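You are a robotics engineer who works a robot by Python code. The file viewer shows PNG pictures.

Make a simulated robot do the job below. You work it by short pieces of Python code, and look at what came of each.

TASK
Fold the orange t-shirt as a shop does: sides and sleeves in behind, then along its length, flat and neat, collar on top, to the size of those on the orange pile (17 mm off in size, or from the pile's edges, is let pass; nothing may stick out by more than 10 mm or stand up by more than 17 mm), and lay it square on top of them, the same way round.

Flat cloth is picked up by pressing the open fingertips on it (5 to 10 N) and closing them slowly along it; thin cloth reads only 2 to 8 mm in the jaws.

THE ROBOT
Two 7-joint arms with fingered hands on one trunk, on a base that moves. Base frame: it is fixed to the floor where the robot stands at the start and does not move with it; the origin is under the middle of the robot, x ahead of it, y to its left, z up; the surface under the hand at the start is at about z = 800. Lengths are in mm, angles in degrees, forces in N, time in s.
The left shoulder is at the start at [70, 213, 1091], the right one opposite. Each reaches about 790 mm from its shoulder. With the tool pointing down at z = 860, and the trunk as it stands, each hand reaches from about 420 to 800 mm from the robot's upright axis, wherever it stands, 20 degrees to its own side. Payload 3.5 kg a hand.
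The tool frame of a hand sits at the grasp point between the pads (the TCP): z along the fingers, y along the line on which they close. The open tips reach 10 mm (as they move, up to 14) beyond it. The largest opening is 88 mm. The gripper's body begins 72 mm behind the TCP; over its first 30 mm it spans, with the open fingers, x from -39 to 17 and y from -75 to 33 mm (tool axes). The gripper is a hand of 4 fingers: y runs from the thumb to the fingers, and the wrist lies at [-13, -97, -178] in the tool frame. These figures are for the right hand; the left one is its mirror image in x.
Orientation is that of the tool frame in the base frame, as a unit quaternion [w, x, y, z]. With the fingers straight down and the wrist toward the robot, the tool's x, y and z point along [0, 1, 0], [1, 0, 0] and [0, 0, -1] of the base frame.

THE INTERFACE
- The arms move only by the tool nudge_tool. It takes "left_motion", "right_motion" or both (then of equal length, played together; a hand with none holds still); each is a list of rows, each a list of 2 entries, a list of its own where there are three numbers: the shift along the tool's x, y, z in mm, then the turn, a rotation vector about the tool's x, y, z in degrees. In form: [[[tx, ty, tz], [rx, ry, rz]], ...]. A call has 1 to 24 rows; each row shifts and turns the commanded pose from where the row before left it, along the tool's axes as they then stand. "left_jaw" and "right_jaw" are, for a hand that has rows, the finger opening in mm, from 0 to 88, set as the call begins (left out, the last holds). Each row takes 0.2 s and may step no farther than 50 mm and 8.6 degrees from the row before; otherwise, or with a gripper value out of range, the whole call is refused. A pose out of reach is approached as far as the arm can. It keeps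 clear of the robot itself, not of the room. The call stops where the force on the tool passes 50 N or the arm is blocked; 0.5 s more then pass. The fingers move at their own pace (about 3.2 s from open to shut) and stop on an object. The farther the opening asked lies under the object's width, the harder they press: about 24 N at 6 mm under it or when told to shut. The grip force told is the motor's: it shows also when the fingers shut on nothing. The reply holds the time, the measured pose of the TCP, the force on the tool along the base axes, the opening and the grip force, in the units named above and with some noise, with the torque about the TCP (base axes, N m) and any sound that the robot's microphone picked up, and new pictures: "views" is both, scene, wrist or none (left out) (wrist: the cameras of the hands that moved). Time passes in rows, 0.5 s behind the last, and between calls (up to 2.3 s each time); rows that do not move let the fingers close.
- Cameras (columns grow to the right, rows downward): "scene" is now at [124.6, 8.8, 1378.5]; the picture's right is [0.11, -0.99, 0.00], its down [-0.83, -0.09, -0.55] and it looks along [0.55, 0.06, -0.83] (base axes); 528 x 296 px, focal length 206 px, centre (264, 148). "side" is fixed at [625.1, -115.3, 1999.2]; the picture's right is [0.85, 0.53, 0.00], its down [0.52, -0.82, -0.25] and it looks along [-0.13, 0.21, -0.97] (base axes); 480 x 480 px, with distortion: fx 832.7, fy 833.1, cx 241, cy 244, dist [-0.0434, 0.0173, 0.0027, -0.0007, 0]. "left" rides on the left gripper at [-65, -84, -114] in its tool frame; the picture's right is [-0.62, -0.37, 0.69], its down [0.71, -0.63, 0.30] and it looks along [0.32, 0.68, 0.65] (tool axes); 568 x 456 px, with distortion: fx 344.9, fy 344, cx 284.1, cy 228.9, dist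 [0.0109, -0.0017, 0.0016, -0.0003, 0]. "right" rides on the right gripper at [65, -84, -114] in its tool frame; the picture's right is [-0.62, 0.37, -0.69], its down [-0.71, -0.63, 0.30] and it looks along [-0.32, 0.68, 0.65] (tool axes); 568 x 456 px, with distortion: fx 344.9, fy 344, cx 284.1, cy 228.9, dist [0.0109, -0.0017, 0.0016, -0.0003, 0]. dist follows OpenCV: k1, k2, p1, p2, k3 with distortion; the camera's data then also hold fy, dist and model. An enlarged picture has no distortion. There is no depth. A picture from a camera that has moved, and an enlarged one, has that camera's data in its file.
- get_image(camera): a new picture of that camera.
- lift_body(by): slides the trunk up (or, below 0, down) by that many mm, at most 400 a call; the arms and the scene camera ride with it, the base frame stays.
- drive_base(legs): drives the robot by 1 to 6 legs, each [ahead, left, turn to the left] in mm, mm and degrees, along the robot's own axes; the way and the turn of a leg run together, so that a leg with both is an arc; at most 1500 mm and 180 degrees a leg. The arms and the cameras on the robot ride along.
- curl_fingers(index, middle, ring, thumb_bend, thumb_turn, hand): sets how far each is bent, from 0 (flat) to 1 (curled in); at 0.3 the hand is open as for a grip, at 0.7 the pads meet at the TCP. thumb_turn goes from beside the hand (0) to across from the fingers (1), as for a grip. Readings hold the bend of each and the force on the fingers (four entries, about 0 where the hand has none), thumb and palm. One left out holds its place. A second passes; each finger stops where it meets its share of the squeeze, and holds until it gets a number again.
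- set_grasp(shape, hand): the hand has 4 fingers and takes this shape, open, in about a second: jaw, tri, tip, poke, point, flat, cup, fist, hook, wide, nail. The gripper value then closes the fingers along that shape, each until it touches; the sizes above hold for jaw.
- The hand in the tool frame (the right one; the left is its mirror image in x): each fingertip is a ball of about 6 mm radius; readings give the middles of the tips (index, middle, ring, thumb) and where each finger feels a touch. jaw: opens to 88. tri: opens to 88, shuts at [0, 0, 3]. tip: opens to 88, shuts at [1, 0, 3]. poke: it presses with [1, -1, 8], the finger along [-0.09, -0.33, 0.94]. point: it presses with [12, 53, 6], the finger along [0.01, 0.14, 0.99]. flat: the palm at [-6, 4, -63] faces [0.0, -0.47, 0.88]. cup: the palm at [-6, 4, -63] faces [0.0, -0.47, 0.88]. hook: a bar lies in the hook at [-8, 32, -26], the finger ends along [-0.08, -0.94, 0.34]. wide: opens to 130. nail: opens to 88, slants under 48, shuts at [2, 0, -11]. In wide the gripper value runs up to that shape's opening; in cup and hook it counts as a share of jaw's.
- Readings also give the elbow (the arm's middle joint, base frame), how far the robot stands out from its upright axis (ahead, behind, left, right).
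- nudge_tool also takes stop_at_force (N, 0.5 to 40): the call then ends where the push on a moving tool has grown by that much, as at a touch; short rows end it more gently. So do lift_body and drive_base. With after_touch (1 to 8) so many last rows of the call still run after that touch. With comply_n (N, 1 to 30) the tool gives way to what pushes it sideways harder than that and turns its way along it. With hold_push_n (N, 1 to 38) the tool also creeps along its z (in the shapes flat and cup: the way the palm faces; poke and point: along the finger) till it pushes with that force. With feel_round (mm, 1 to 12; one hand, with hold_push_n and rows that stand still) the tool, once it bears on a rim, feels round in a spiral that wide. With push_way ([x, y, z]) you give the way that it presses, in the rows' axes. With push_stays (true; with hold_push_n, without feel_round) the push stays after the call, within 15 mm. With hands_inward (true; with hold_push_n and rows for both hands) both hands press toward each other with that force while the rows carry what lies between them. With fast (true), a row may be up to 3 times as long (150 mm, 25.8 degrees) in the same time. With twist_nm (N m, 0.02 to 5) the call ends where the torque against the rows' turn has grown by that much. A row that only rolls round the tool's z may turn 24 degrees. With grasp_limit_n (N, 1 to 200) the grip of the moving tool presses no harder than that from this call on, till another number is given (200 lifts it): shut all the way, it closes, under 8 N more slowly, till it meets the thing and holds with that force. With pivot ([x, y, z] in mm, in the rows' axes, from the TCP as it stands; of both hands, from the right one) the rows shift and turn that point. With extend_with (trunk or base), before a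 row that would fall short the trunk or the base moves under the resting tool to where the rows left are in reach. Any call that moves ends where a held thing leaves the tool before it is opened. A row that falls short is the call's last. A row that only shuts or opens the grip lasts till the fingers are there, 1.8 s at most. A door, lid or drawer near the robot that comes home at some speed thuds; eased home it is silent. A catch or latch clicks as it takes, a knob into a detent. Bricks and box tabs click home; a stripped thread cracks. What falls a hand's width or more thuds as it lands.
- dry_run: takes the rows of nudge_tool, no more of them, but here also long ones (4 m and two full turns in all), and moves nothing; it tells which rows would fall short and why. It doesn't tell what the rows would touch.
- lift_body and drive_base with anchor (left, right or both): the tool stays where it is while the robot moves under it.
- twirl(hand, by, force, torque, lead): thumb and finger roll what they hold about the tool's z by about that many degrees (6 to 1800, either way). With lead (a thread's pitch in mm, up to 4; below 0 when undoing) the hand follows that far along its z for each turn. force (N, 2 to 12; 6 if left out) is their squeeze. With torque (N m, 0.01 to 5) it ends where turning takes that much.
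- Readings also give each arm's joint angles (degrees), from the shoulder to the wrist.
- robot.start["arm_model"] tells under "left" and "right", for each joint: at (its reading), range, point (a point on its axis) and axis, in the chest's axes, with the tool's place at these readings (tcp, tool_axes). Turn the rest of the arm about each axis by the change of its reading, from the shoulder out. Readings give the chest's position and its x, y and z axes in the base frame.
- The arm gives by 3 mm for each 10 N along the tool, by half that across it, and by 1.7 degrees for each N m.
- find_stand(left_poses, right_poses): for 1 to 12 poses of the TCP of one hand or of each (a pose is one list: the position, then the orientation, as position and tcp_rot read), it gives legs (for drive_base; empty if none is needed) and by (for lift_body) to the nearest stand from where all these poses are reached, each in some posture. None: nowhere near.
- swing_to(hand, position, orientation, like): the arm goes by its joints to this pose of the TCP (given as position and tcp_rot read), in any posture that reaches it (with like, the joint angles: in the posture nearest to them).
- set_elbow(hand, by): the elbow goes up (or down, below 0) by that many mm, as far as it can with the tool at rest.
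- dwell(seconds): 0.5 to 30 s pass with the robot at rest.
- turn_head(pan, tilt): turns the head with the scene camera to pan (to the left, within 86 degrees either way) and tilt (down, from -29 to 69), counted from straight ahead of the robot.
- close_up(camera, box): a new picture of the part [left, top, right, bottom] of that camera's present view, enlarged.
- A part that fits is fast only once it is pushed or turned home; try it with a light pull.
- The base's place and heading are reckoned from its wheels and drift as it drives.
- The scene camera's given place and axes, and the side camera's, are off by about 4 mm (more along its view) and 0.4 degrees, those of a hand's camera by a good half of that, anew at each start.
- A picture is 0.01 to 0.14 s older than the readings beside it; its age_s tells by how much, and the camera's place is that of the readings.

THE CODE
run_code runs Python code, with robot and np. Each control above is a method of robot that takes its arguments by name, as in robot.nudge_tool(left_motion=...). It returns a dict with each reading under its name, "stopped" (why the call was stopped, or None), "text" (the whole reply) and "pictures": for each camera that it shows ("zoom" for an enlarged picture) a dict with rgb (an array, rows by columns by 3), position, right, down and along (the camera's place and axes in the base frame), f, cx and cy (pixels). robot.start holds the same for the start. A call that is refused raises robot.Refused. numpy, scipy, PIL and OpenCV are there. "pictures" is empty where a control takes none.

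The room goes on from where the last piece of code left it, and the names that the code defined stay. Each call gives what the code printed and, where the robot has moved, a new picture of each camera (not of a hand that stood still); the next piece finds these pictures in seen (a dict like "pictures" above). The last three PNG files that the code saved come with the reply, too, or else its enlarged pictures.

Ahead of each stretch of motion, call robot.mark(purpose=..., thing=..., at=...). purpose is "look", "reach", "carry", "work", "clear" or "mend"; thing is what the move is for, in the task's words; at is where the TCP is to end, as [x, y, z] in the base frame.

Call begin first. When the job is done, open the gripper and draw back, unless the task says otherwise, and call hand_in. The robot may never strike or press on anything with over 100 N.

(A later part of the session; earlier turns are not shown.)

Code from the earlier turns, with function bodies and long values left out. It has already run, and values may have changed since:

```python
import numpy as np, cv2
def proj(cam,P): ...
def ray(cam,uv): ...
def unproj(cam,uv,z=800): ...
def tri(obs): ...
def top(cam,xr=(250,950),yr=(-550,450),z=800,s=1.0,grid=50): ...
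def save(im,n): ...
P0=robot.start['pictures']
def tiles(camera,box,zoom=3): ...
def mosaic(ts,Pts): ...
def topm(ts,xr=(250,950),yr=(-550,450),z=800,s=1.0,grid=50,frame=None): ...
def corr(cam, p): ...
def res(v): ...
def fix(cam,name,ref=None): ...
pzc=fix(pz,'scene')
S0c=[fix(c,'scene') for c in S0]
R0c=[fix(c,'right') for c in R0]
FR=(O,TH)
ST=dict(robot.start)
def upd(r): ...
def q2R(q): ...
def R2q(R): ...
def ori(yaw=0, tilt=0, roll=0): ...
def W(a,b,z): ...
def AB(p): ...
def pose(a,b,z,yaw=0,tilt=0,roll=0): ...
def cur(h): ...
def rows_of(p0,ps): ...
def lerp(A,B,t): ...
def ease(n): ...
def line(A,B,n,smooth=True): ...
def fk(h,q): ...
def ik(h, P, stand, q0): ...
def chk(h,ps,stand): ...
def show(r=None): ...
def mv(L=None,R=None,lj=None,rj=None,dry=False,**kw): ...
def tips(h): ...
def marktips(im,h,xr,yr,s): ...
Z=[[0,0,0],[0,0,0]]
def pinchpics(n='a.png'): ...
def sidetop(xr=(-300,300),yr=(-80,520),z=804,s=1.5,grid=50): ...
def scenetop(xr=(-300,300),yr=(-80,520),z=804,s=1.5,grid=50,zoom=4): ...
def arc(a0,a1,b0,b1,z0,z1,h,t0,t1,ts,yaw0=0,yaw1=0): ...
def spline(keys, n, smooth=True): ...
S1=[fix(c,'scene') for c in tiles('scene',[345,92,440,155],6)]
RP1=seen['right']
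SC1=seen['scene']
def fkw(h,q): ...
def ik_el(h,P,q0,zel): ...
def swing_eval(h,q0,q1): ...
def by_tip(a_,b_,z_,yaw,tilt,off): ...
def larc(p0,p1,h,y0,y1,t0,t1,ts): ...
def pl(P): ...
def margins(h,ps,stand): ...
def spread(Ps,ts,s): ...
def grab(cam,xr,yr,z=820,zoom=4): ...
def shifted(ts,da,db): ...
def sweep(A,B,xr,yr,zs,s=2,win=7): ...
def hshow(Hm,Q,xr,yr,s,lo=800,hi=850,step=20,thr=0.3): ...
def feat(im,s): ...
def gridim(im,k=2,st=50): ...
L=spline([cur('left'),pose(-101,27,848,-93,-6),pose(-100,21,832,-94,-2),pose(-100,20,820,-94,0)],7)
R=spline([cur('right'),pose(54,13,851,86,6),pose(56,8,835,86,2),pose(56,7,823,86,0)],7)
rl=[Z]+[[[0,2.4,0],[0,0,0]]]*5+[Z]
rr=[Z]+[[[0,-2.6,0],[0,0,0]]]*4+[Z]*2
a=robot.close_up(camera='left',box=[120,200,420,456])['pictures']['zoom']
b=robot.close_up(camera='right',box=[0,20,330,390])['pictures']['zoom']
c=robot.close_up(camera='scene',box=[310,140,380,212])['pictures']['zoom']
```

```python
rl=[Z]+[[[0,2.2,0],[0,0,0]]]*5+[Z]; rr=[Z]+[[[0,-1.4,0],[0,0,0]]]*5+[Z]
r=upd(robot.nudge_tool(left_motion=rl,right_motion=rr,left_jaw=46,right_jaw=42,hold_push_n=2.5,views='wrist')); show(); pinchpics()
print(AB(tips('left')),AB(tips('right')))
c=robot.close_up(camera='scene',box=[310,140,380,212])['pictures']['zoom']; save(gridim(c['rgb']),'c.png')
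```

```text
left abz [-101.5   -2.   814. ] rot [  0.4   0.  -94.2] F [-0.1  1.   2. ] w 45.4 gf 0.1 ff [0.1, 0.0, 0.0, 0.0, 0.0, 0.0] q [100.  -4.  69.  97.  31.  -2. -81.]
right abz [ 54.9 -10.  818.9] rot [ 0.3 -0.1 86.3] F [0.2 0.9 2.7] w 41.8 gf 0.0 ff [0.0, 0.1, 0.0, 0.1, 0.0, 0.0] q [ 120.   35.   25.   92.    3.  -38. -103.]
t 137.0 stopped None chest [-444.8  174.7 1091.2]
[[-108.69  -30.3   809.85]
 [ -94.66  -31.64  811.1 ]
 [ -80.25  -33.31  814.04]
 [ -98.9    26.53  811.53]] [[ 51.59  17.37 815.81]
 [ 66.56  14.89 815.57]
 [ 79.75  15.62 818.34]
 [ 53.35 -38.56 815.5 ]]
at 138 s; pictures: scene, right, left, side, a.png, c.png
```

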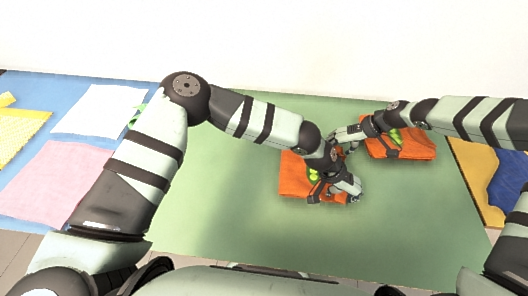

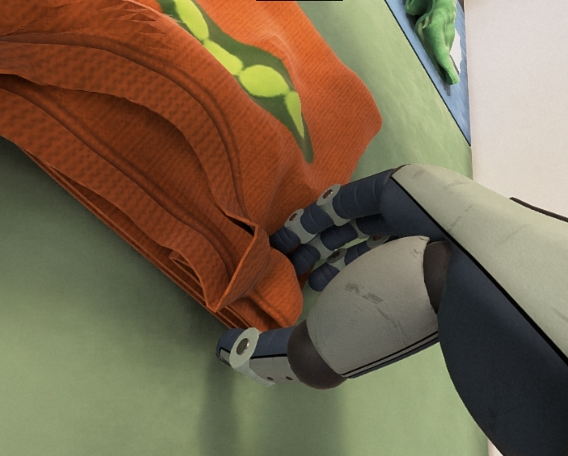

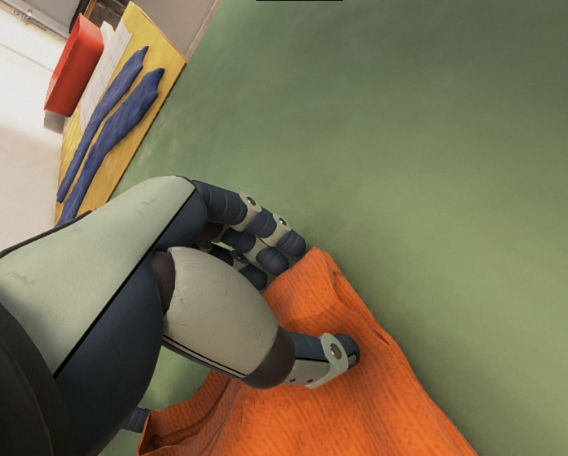

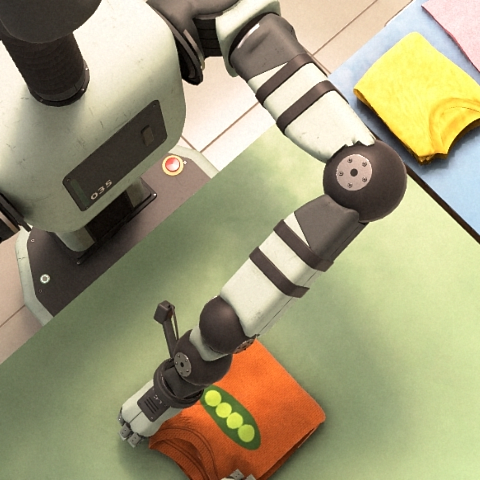

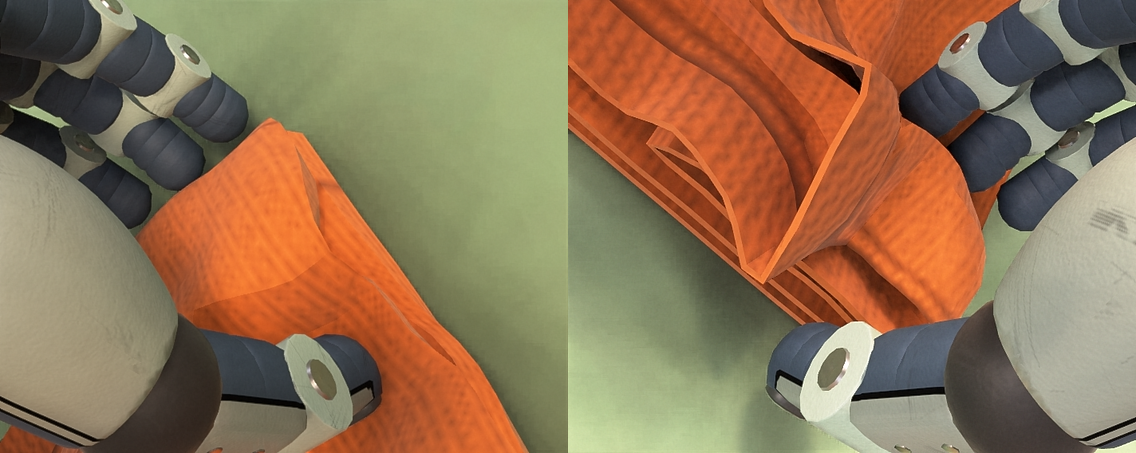

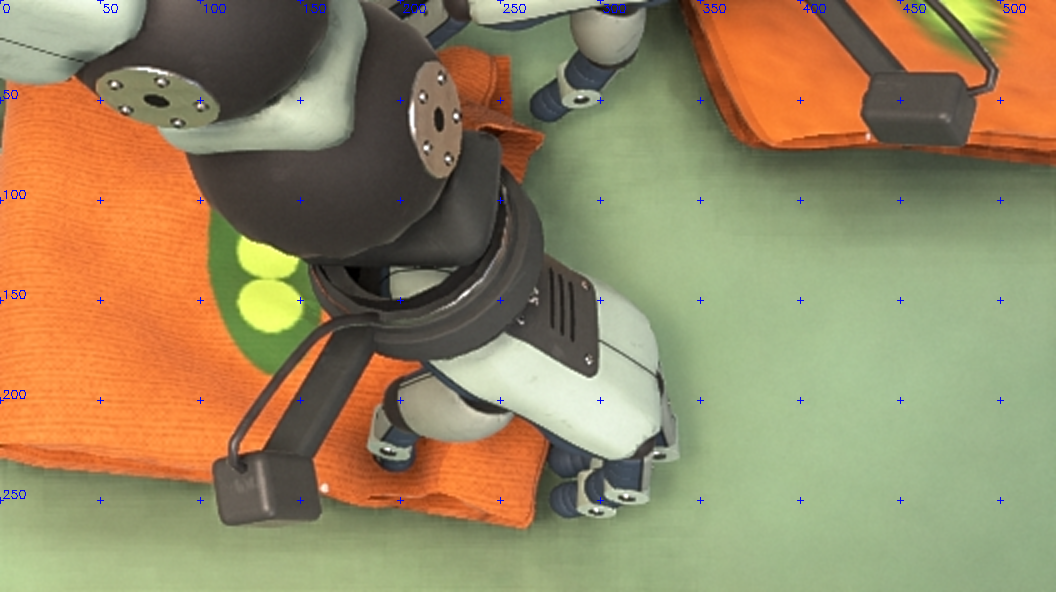

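```python
robot.mark(purpose='clear',thing='orange t-shirt: let go of the shoulders',at=W(-85,200,890).tolist())
L=spline([cur('left'),pose(-101,0,850,-94),pose(-95,80,890,-92,0),pose(-85,215,890,-90,12)],13)
R=spline([cur('right'),pose(55,-12,850,86),pose(55,-30,895,84,4)],13)
d=mv(L,R,dry=True); print(d['text'].split('\n')[0])
r=mv(L,R,views='wrist'); show()
xr,yr=(-150,100),(-70,210)
Sd=grab('side',xr,yr,zoom=5); Sc=grab('scene',xr,yr,zoom=6)
Hm2,Q2=sweep(shifted(Sd,4,1),Sc,xr,yr,np.arange(800,856,1.5)); save(hshow(Hm2,Q2,xr,yr,2),'c.png')
save(np.hstack([topm(Sd,xr,yr,815,2.6,20,FR),topm(Sc,xr,yr,815,2.6,20,FR)]),'a.png')
b=robot.close_up(camera='right',box=[0,20,330,390])['pictures']['zoom']; save(gridim(b['rgb']),'b.png')
```

```text
every row is in reach
left abz [-85.9 215.1 888.2] rot [ -9.7  -9.5 -89.4] F [-0.1  0.2 -0.1] w 45.8 gf 0.0 ff [0.1, 0.1, 0.1, 0.1, 0.0, 0.0] q [108.  50.  66. 128.  26. -13. -97.]
right abz [ 54.5 -29.2 895. ] rot [ 2.6 -3.4 84. ] F [-0.1  0.4 -0.3] w 42.2 gf 0.1 ff [0.0, 0.0, 0.1, 0.1, 0.0, 0.1] q [ 131.   41.   23.   95.    5.  -45. -100.]
t 141.3 stopped None chest [-445.   176.  1091.5]
at 141 s; pictures: scene, right, left, side, c.png, a.png, b.png
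```

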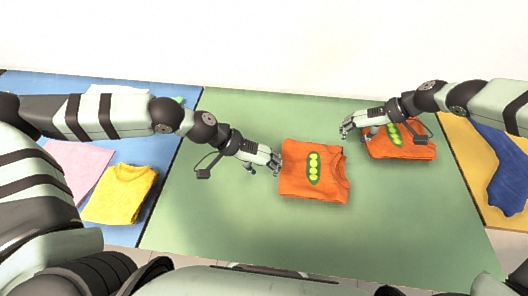

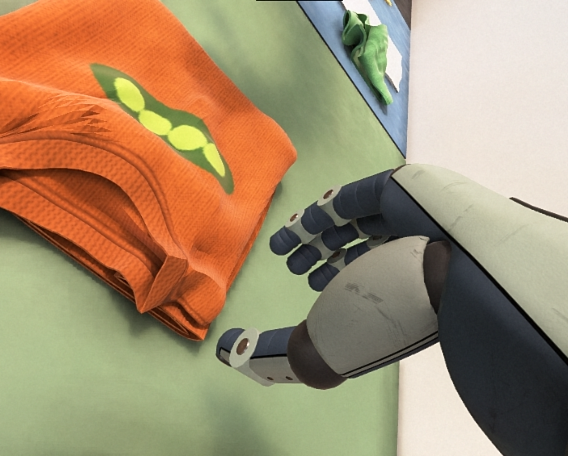

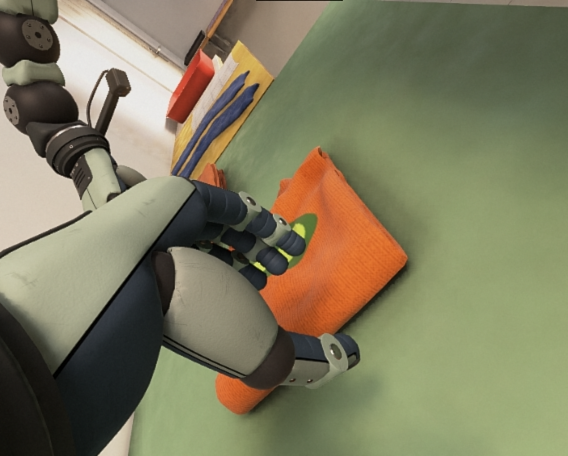

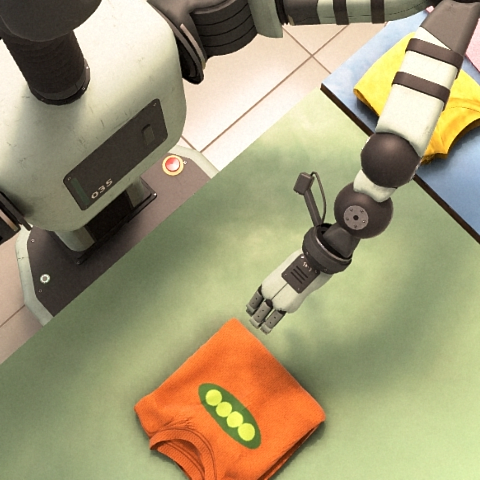

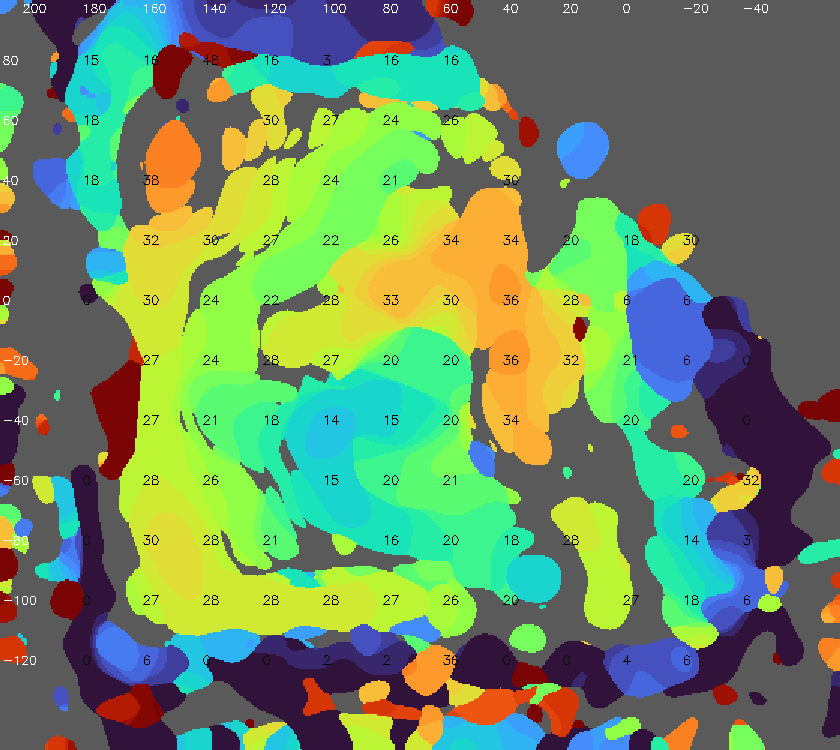

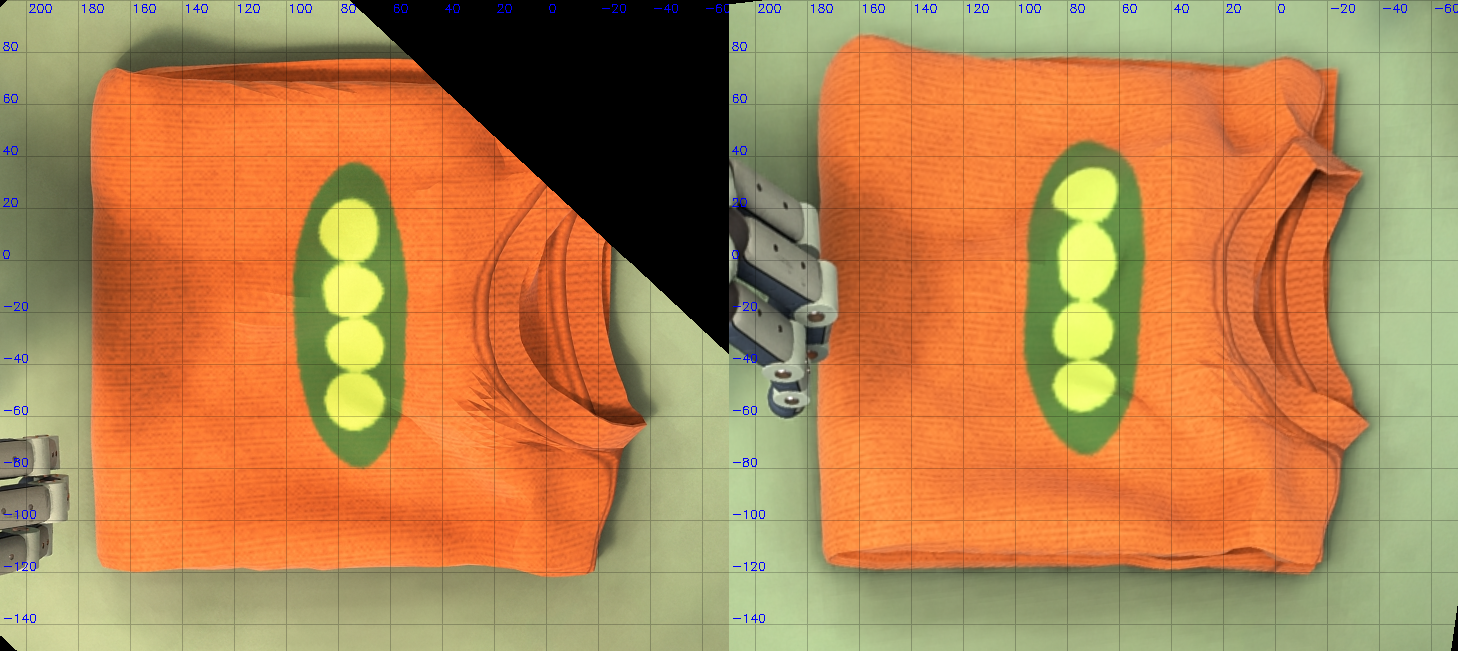

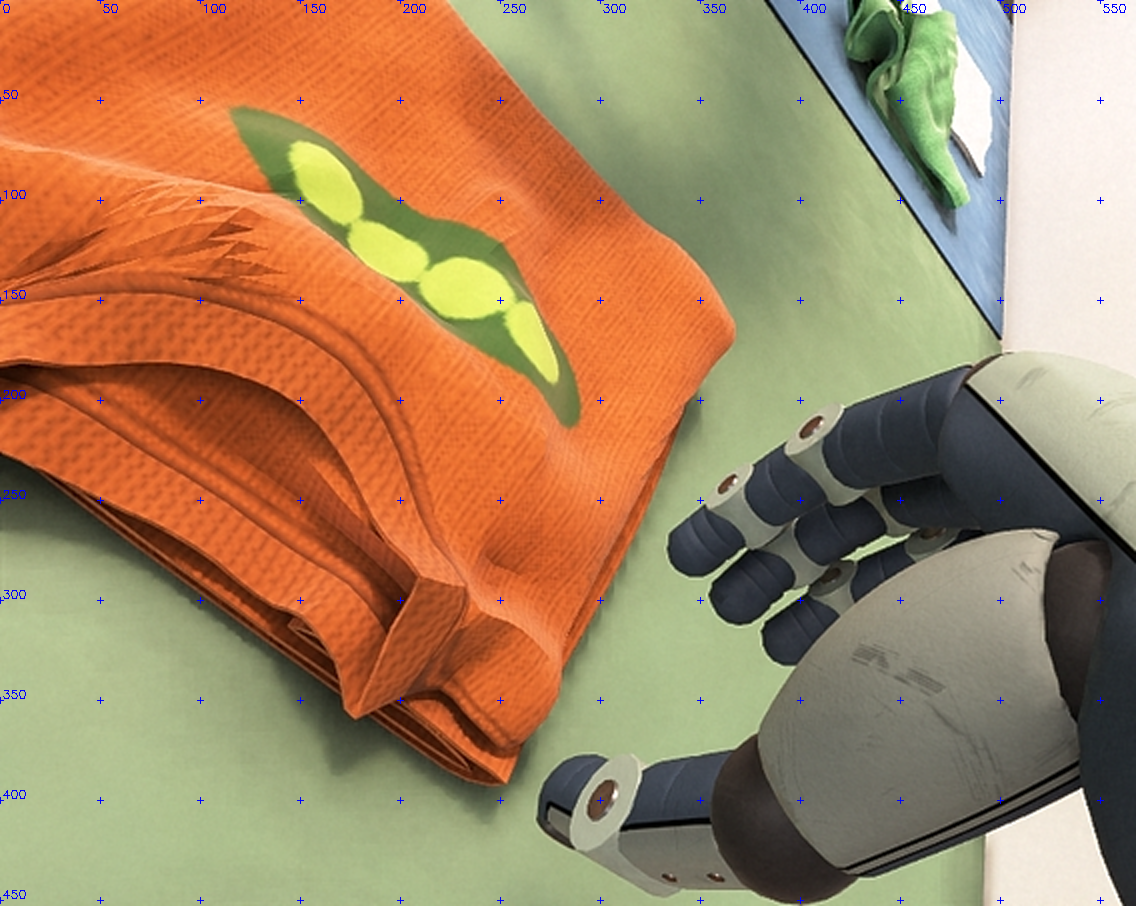

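```python
def orange(im):
    im=im.astype(np.float32); return (im[...,0]-im[...,1])/(im[...,0]+im[...,1]+1)
def edges_along_a(ts,bs,z,ar=(0,300)):
    out=[]
    for b_ in bs:
        im=topm(ts,ar,(b_-2,b_+2),z,4,0,FR); o=orange(im).mean(1); aa=ar[1]-np.arange(len(o))/4
        m=np.where(o>0.16)[0]
        out.append((aa[m[0]],aa[m[-1]]) if len(m) else (np.nan,np.nan))
    return np.array(out)
S3=grab('scene',(0,330),(-400,-40),zoom=5)
bs=[-120,-160,-200,-240,-270]
for n,T in (('S0',S0c+[pzc]),('S1',S1),('S3',S3),('R0',R0c),('RP1',[fix(RP1,'right')])):
    print(n,AB(T[0]['position']).round(),edges_along_a(T,bs,828).round(1).tolist())
save(np.hstack([topm(T,(0,330),(-400,-40),800,1.6,20,FR) for T in (S0c+[pzc],S1+[fix(SC1,'scene')],S3)]),'a.png')
zl=robot.close_up(camera='left',box=[170,140,270,220])['pictures']['zoom']; save(zl['rgb'],'b.png')
```

```text
S0 [-487.   39. 1380.] [[215.2, 23.2], [224.0, 29.0], [233.5, 28.5], [239.0, 28.8], [240.8, 30.0]]
S1 [-382.  185. 1379.] [[215.0, 29.5], [223.5, 35.2], [232.5, 34.2], [238.2, 35.2], [241.0, 37.0]]
S3 [-327.  185. 1380.] [[115.2, 32.5], [168.5, 38.2], [80.8, 37.5], [169.0, 38.5], [219.2, 40.2]]
R0 [-137.    8. 1157.] [[212.0, 31.0], [220.5, 121.8], [nan, nan], [121.0, 39.0], [166.2, 51.0]]
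RP1 [  15.  134. 1019.] [[101.8, 42.0], [123.5, 49.8], [77.2, 57.2], [169.5, 65.0], [188.5, 70.5]]
at 141 s; pictures: a.png, b.png
```

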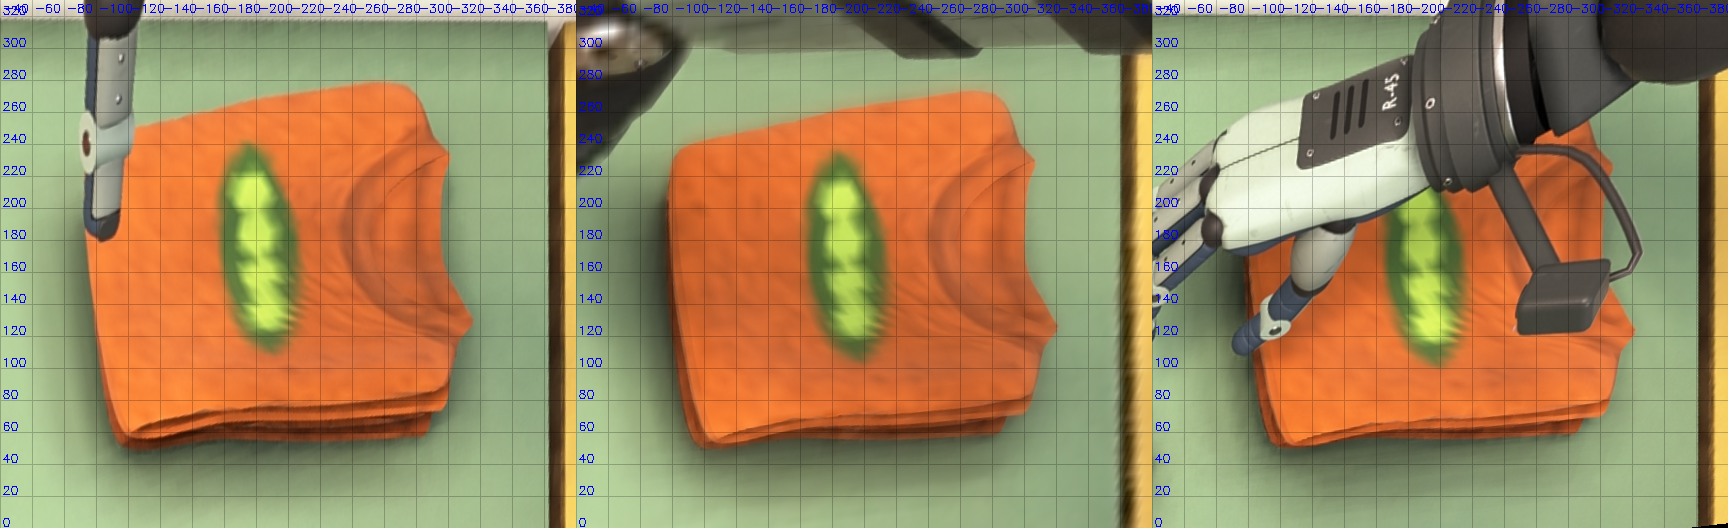

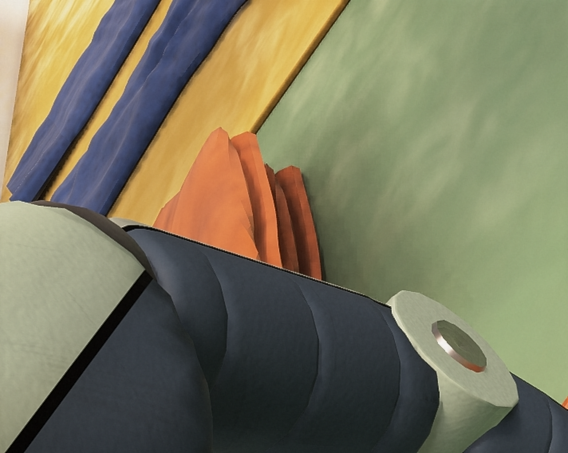

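```python
robot.mark(purpose='look',thing='orange pile',at=W(120,-235,945).tolist())
R=spline([cur('right'),pose(75,-110,925,50,-5),pose(120,-235,945,10,-27)],13)
d=mv(None,R,dry=True); print(d['text'].split('\n')[0])
if 'fall short' not in d['text']:
    r=mv(None,R,views='wrist'); show()
    R4=grab('right',(10,280),(-340,-60),z=825,zoom=2.5); S4=grab('scene',(10,280),(-340,-60),zoom=6); RP4=r['pictures']['right']
    print(AB(R4[0]['position']))
    save(np.hstack([topm(T,(10,280),(-340,-60),830,2.6,20,FR) for T in (R4,S4)]),'a.png')
    print(edges_along_a(R4,bs,828).round(1).tolist())
```

```text
every row is in reach
left abz [-85.  215.3 888.7] rot [ -9.7  -9.4 -89.4] F [-0.4 -0.1  0.5] w 45.8 gf 0.1 ff [0.0, 0.0, 0.1, 0.1, 0.1, 0.0] q [108.  50.  66. 128.  27. -13. -97.]
right abz [ 120.2 -235.9  944.3] rot [-2.1 27.1  9.9] F [ 0.6 -0.   0.6] w 42.2 gf 0.1 ff [0.1, 0.0, 0.0, 0.1, 0.0, 0.0] q [127.  27.  10.  56.  36. -55. -60.]
t 144.4 stopped None chest [-444.3  175.3 1090.8]
[  86.18 -178.33 1079.26]
[[214.5, 55.5], [222.2, 42.0], [229.8, 45.2], [235.8, 49.0], [185.0, 54.2]]
at 144 s; pictures: scene, right, side, a.png
```

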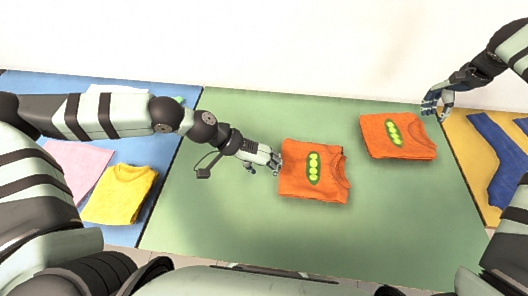

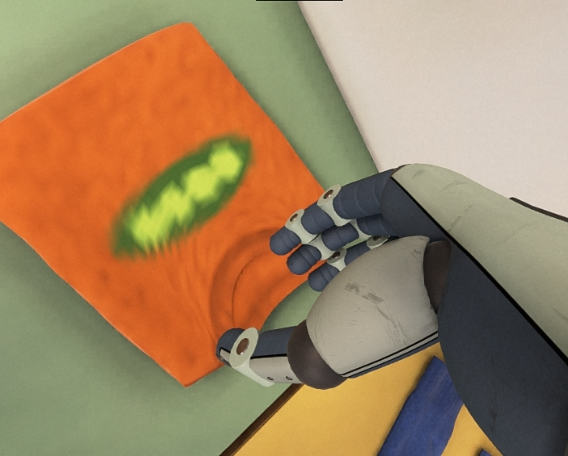

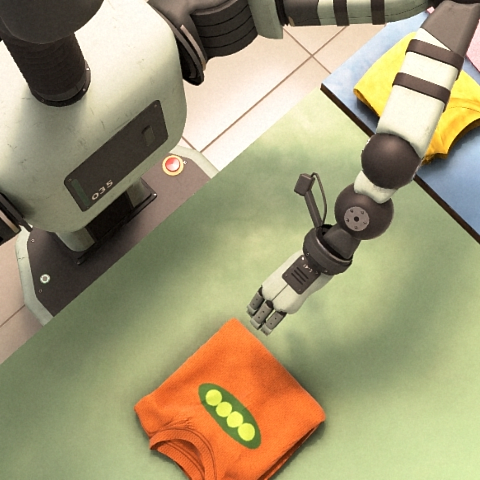

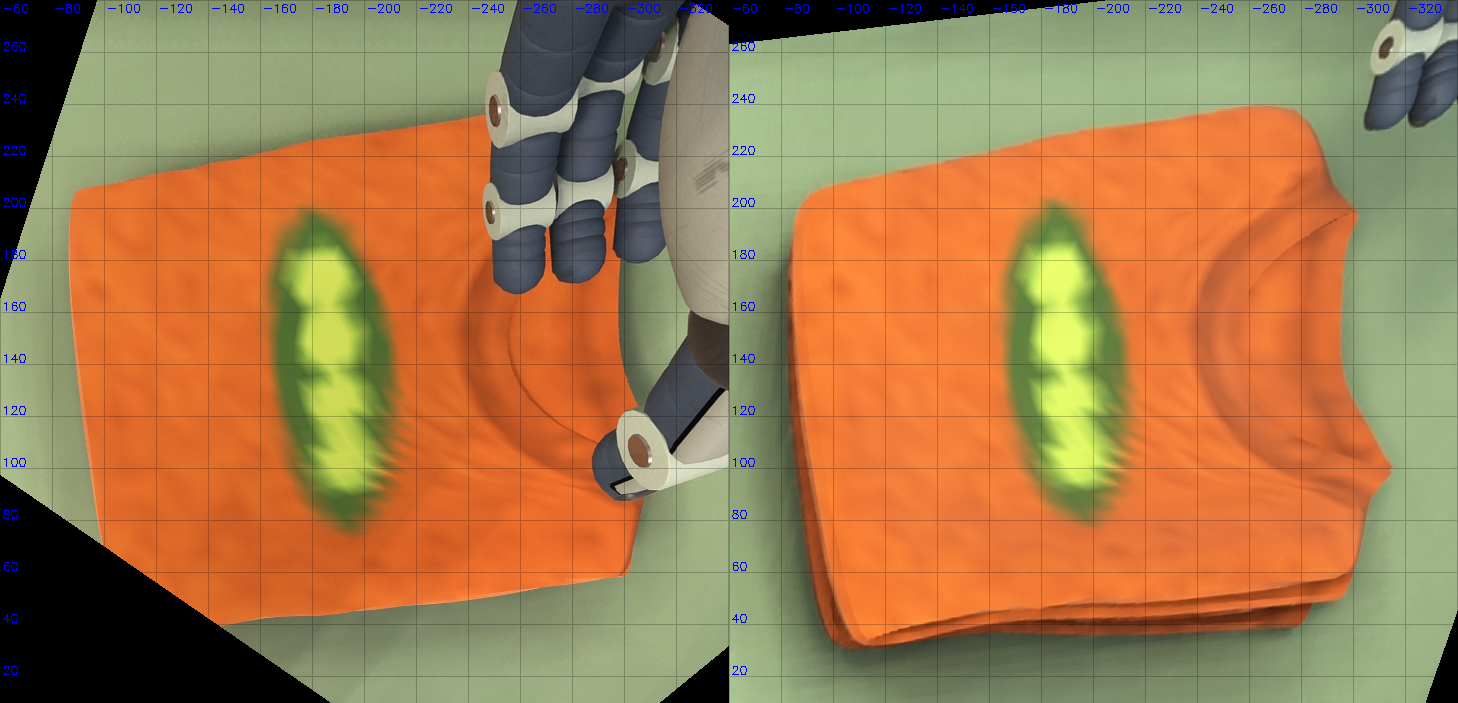

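```python
im=P0['scene']['rgb'].copy(); im=cv2.resize(im,None,fx=2.5,fy=2.5,interpolation=cv2.INTER_CUBIC)
for (a_,b_) in [(-260,-340),(-260,475),(-150,-340)]:
    for z in (0,200,400,600,760):
        u,v=proj(fix(P0['scene'],'scene'),W(a_,b_,z))*2.5; cv2.circle(im,(int(u),int(v)),3,(255,0,0),1)
save(im,'a.png')
zl=robot.close_up(camera='left',box=[150,0,568,200])['pictures']['zoom']; save(zl['rgb'],'b.png')
print(r['text'][-330:])
```

```text
turn about the tool's z of: [100.0, -30.0]
trunk travel left (down, up): [-654.0, 186.0]
robot x, y, heading: [191.8, 134.6, -14.6]
stands out: [630.0, 260.0, 490.0, 480.0]
chest position: [197.3, 131.0, 1090.8]
chest axes: [[0.9679, -0.2513, -0.0037], [0.2513, 0.9679, 0.0004], [0.0034, -0.0013, 1.0]]
head pan, tilt: [6.4, 56.4]
at 144 s; pictures: a.png, b.png
```

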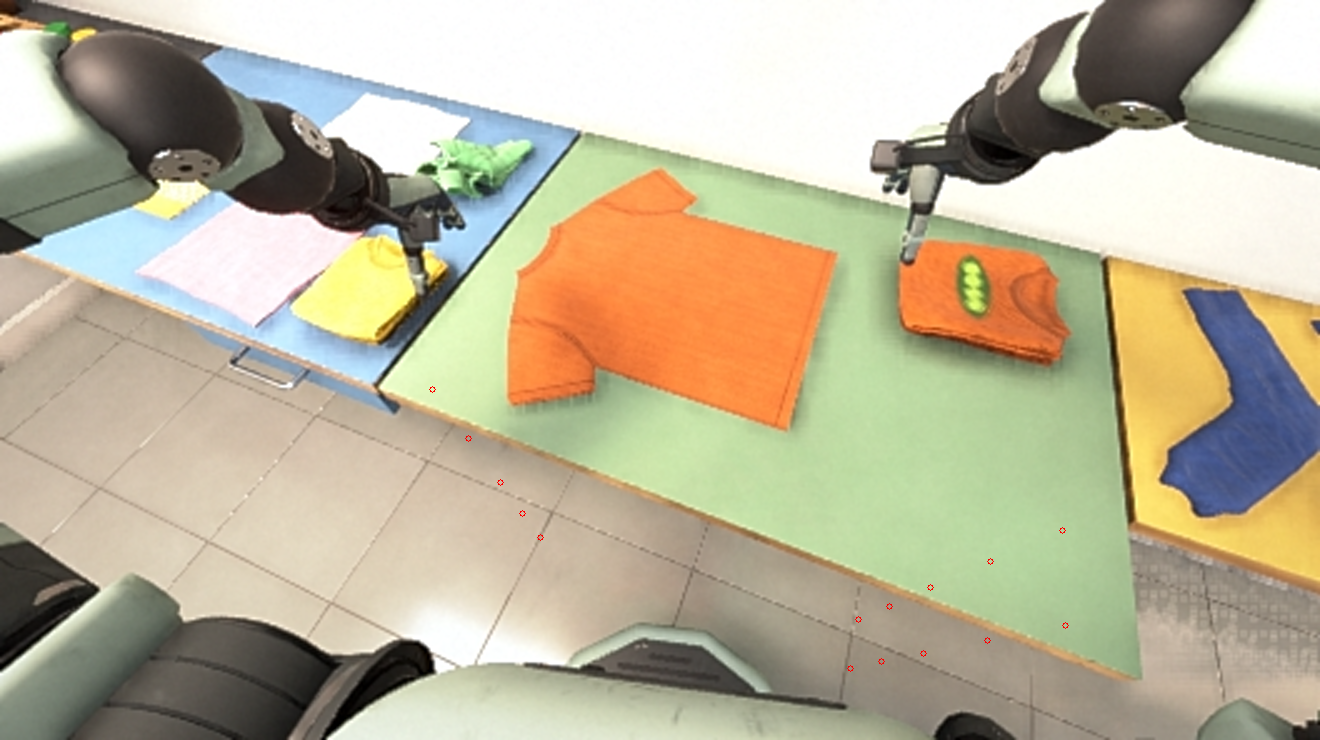

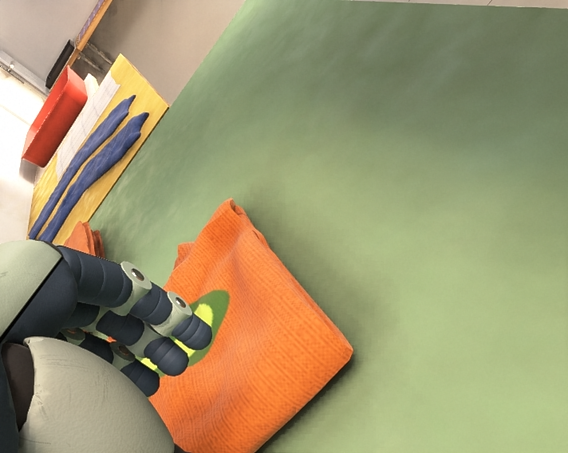

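```python
PA=np.radians(6.5); dv=np.array([np.sin(PA),-np.cos(PA)]); nv=np.array([np.cos(PA),np.sin(PA)]); Fc=np.array([125.,-93.])
def onpile(s,lat,z,yaw,tilt=0):
    p=Fc+s*dv+lat*nv; return pose(p[0],p[1],z,yaw+6.5,tilt)
for yl,yr_ in ((-90,90),(-78,78)):
    Lp=[onpile(245,-57,1030,yl,0),onpile(130,-57,945,yl,5),onpile(10,-57,845,yl,10)]
    Rp=[onpile(245,53,1030,yr_,0),onpile(130,53,945,yr_,-5),onpile(10,53,845,yr_,-10)]
    for st in [(-420,-130,0,1091),(-420,-170,0,1091),(-405,-170,0,1091),(-405,-170,0,1140),(-405,-200,5,1120),(-405,-140,-5,1120)]:
        print(yl,st,margins('left',Lp,st),margins('right',Rp,st))
for yl,yr_ in ((-90,90),(-78,78)):
    L=[pose(-76,200,870,yl,25),pose(-76,190,825,yl,35),pose(-76,170,818,yl,35),pose(-76,110,940,yl,15),pose(-76,40,1050,yl,0)]
    R=[pose(36,100,930,yr_-20,-30),pose(36,190,825,yr_,-35),pose(36,170,818,yr_,-35),pose(36,110,940,yr_,-15),pose(36,40,1050,yr_,0)]
    d=mv(L,R,dry=True); print([x for x in d['text'].split('\n') if 'fingertips' not in x])
```

```text
-90 (-420, -130, 0, 1091) ['4/j2:-19/el45', '0/j2:6/el83', '0/j2:24/el97'] ['5/j2:11/el11', '0/j2:6/el42', '0/j2:-12/el30']
-90 (-420, -170, 0, 1091) ['0/j2:-12/el52', '0/j2:16/el87', '0/j2:36/el98'] ['2/j2:7/el11', '0/j2:2/el38', '4/j2:-19/el13']
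-90 (-405, -170, 0, 1091) ['0/j2:-9/el58', '0/j2:18/el91', '0/j2:39/el102'] ['0/j2:14/el34', '0/j2:4/el49', '0/j2:-16/el29']
-90 (-405, -170, 0, 1140) ['0/j2:-8/el62', '0/j2:18/el91', '0/j2:37/el98'] ['0/j2:16/el41', '0/j2:4/el49', '0/j2:-19/el18']
-90 (-405, -200, 5, 1120) ['0/j2:-10/el59', '0/j2:15/el88', '0/j2:34/el95'] ['0/j2:21/el51', '0/j2:9/el57', '0/j2:-13/el33']
-90 (-405, -140, -5, 1120) ['0/j2:-6/el61', '0/j2:21/el94', '0/j2:42/el104'] ['3/j2:5/el11', '0/j2:-1/el39', '5/j2:-19/el23']
-78 (-420, -130, 0, 1091) ['0/j2:-19/el47', '0/j2:10/el88', '0/j2:32/el103'] ['0/j2:18/el34', '0/j2:10/el52', '0/j2:-9/el41']
-78 (-420, -170, 0, 1091) ['0/j2:-9/el58', '0/j2:18/el93', '0/j2:40/el104'] ['0/j2:15/el38', '0/j2:5/el50', '0/j2:-16/el28']
-78 (-405, -170, 0, 1091) ['0/j2:-7/el63', '0/j2:20/el97', '0/j2:43/el108'] ['0/j2:18/el48', '0/j2:7/el58', '0/j2:-13/el41']
-78 (-405, -170, 0, 1140) ['0/j2:-6/el67', '0/j2:20/el97', '0/j2:41/el105'] ['0/j2:20/el53', '0/j2:7/el58', '0/j2:-14/el36']
-78 (-405, -200, 5, 1120) ['0/j2:-8/el65', '0/j2:18/el94', '0/j2:38/el102'] ['0/j2:24/el61', '0/j2:12/el65', '0/j2:-10/el44']
-78 (-405, -140, -5, 1120) ['0/j2:-5/el66', '0/j2:22/el99', '0/j2:45/el110'] ['0/j2:13/el37', '0/j2:3/el50', '0/j2:-18/el31']
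['every row is in reach']
['every row is in reach']
at 144 s; pictures: scene, side
```

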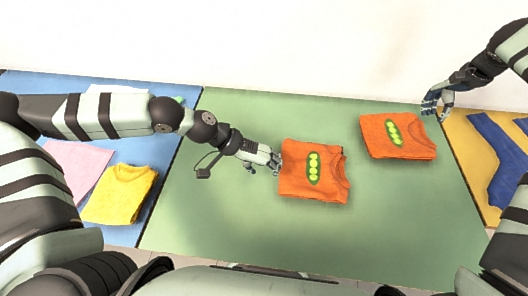

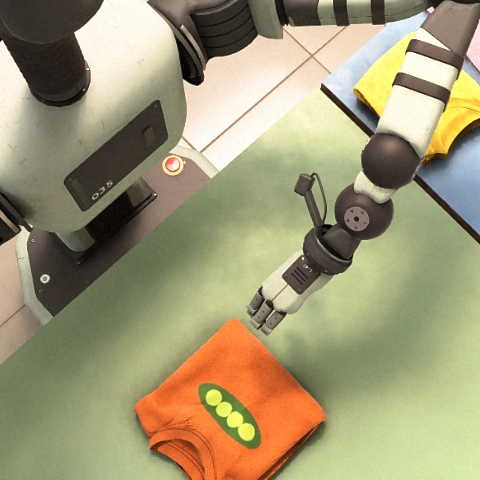

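```python
robot.mark(purpose='reach',thing='folded orange t-shirt: its folded end',at=W(-20,185,822).tolist())
oL=[0,-27.5,2]; oR=[-2,27.5,3]
hL=by_tip(-79,209,822,-82,33,oL); hR=by_tip(41,209,828,82,-33,oR)
R=spline([cur('right'),pose(85,-60,935,40,-28),pose(45,140,895,75,-32),hR],18)
L=spline([cur('left'),hL],18)
d=mv(L,R,dry=True); print(d['text'])
if 'fall short' not in d['text']:
    r=mv(L,R,lj=42,views='wrist'); show(); print(AB(tips('left')),AB(tips('right')))
    x2,y2=(-140,100),(110,240)
    save(np.hstack([marktips(topm(grab(h,x2,y2,z=815,zoom=2),x2,y2,815,3,20,FR),h,x2,y2,3) for h in ('left','right')]+[topm(grab('scene',x2,y2,zoom=6),x2,y2,815,3,20,FR)]),'a.png')
```

```text
every row is in reach
left fingertips at the last pose, as now bent (base frame): [[548.0, 22.0, 851.0], [562.0, 21.0, 851.0], [576.0, 20.0, 854.0], [559.0, 70.0, 820.0]]
right fingertips at the last pose, as now bent (base frame): [[669.0, 41.0, 827.0], [682.0, 35.0, 827.0], [695.0, 31.0, 829.0], [655.0, -3.0, 857.0]]
left abz [-75.8 186.5 838.3] rot [-23.8 -27.  -79.8] F [-0.3  0.4  0.3] w 41.9 gf 0.0 ff [0.0, 0.1, 0.0, 0.0, 0.1, 0.1] q [  86.   54.   63.  124.   -1.   -8. -113.]
right abz [ 37.1 187.3 843.5] rot [-23.5  27.3  79.4] F [ 0.3 -0.6 -0.1] w 42.2 gf 0.1 ff [0.1, 0.0, 0.0, 0.0, 0.0, 0.1] q [122. -13.  36.  78.  27. -40. -70.]
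t 149.1 stopped None chest [-444.6  177.  1090.1]
[[-76.86 161.69 850.28]
 [-63.14 163.18 850.24]
 [-50.03 166.31 853.39]
 [-78.81 209.27 821.19]] [[ 34.95 208.8  826.02]
 [ 49.23 206.9  825.3 ]
 [ 63.09 206.3  828.08]
 [ 33.76 161.79 856.36]]
at 149 s; pictures: scene, right, left, side, a.png
```

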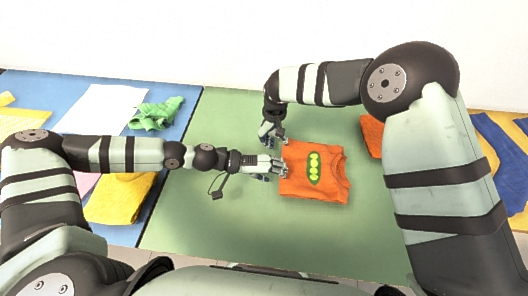

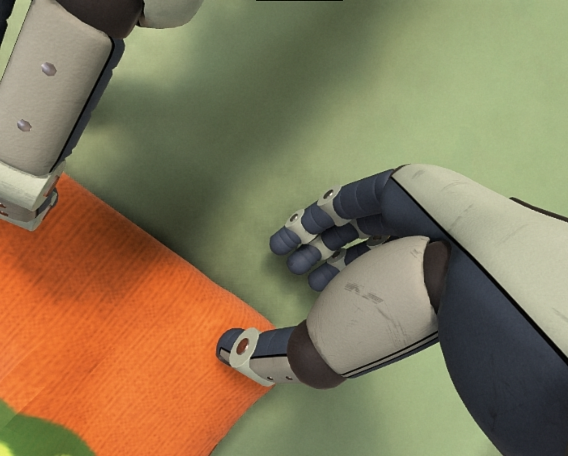

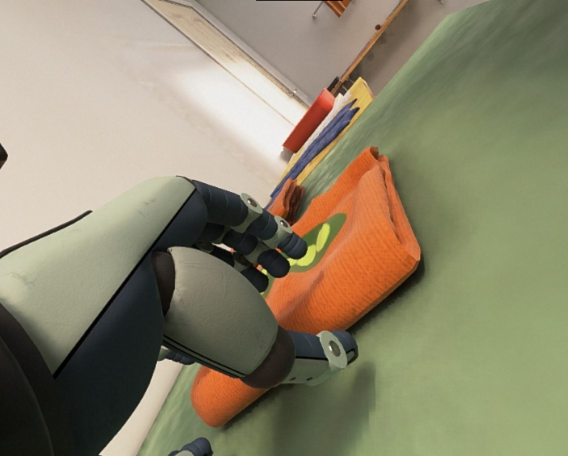

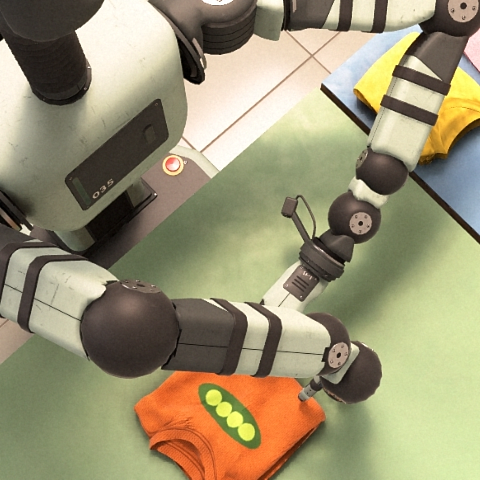

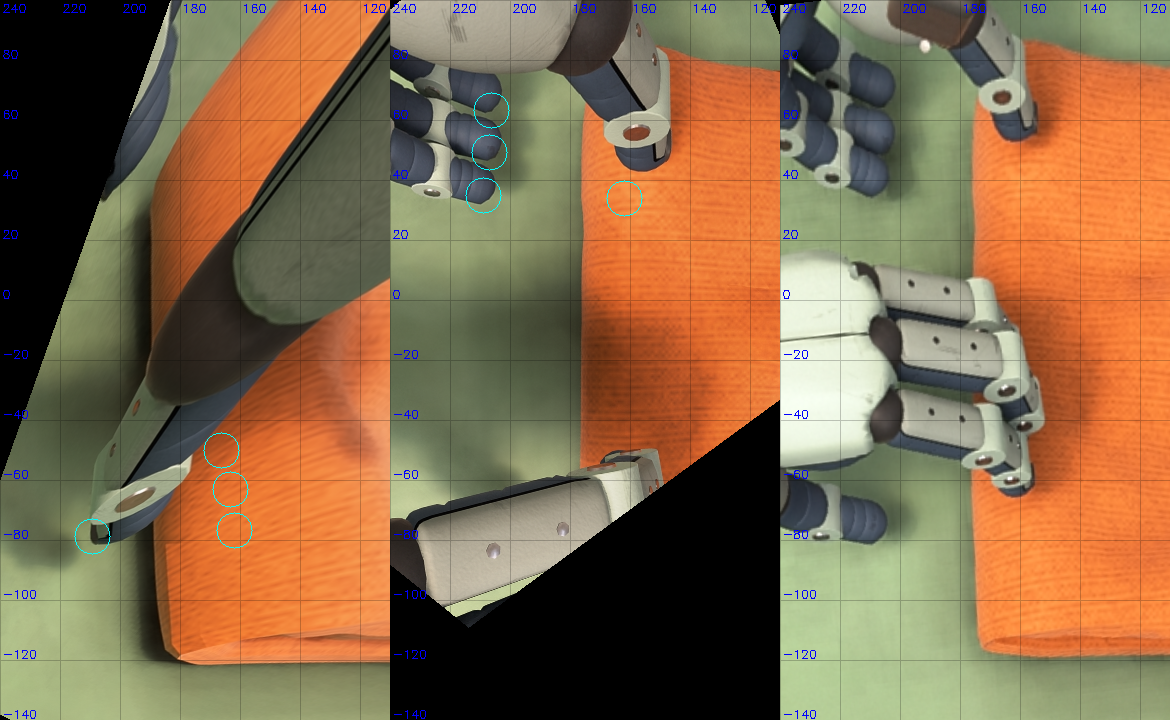

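```python
L=line(cur('left'),pose(-75.8,186.5,820.5,-82,33),4); R=line(cur('right'),pose(37,187.3,825.5,82,-33),4)
r=mv(L,R); show(); print(AB(tips('left')),AB(tips('right')))
robot.mark(purpose='carry',thing='folded orange t-shirt: onto the orange pile',at=onpile(10,0,845,0)[0].tolist())
eL=pose(-74,167,813,-82,33); eR=pose(35,169,815,82,-33)
L=line(cur('left'),eL,7,False)+[eL]*3; R=line(cur('right'),eR,7,False)+[eR]*3
r=mv(L,R,lj=0,rj=0,hold_push_n=4,grasp_limit_n=14,views='wrist'); show(); pinchpics()
print(ST['left_fingertips'],ST['right_fingertips']); print(AB(tips('left')),AB(tips('right')))
save(scenetop(xr=(-150,110),yr=(-70,240),z=815,s=3,grid=20,zoom=5),'c.png')
```

```text
left abz [-75.5 186.5 821. ] rot [-23.5 -27.4 -79.5] F [0.  0.3 1.9] w 41.4 gf 0.0 ff [0.0, 0.1, 0.0, 0.0, 1.5, 0.0] q [  82.   53.   63.  122.   -2.   -8. -116.]
right abz [ 36.1 187.1 825.4] rot [-23.7  27.1  79.3] F [ 0.1 -0.5 -0.1] w 42.2 gf 0.0 ff [0.1, 0.1, 0.0, 0.0, 0.0, 0.0] q [120. -14.  35.  78.  27. -38. -70.]
t 150.2 stopped None chest [-444.5  177.5 1091.1]
[[-76.42 161.67 832.99]
 [-62.71 163.27 833.04]
 [-49.65 166.51 836.26]
 [-78.08 207.17 804.5 ]] [[ 34.08 208.55 807.92]
 [ 48.35 206.64 807.26]
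 [ 62.2  206.02 810.1 ]
 [ 32.72 161.53 838.24]]
left abz [-74.4 167.3 813.7] rot [-23.1 -27.2 -79.5] F [ 0.6 -0.4  2.9] w 0.0 gf 13.6 ff [0.1, 0.0, 0.1, 0.0, 0.0, 0.0] q [  81.   49.   64.  120.   -3.   -5. -116.]
right abz [ 35.4 167.3 813.6] rot [-23.8  27.1  79.2] F [ 0.2 -0.5  3.3] w 0.0 gf 13.9 ff [0.1, 0.0, 0.0, 0.1, 0.0, 0.1] q [119. -11.  34.  81.  26. -35. -71.]
t 152.7 stopped None chest [-445.4  177.2 1091.3]
[[-5.8, 1.4, 3.4], [8.2, 1.0, 4.6], [23.2, -2.1, 0.4], [0.1, -2.8, 3.6]] [[8.2, 2.9, 4.4], [-9.2, 2.1, 3.9], [-23.3, -1.0, 0.5], [1.3, -6.0, 3.9]]
[[-79.72 163.48 811.57]
 [-65.81 165.16 810.42]
 [-51.67 172.12 812.35]
 [-74.35 167.71 809.16]] [[ 27.28 168.51 808.29]
 [ 44.44 165.63 809.23]
 [ 58.26 162.88 813.84]
 [ 33.05 160.42 813.61]]
at 154 s; pictures: scene, right, left, side, a.png, c.png
```

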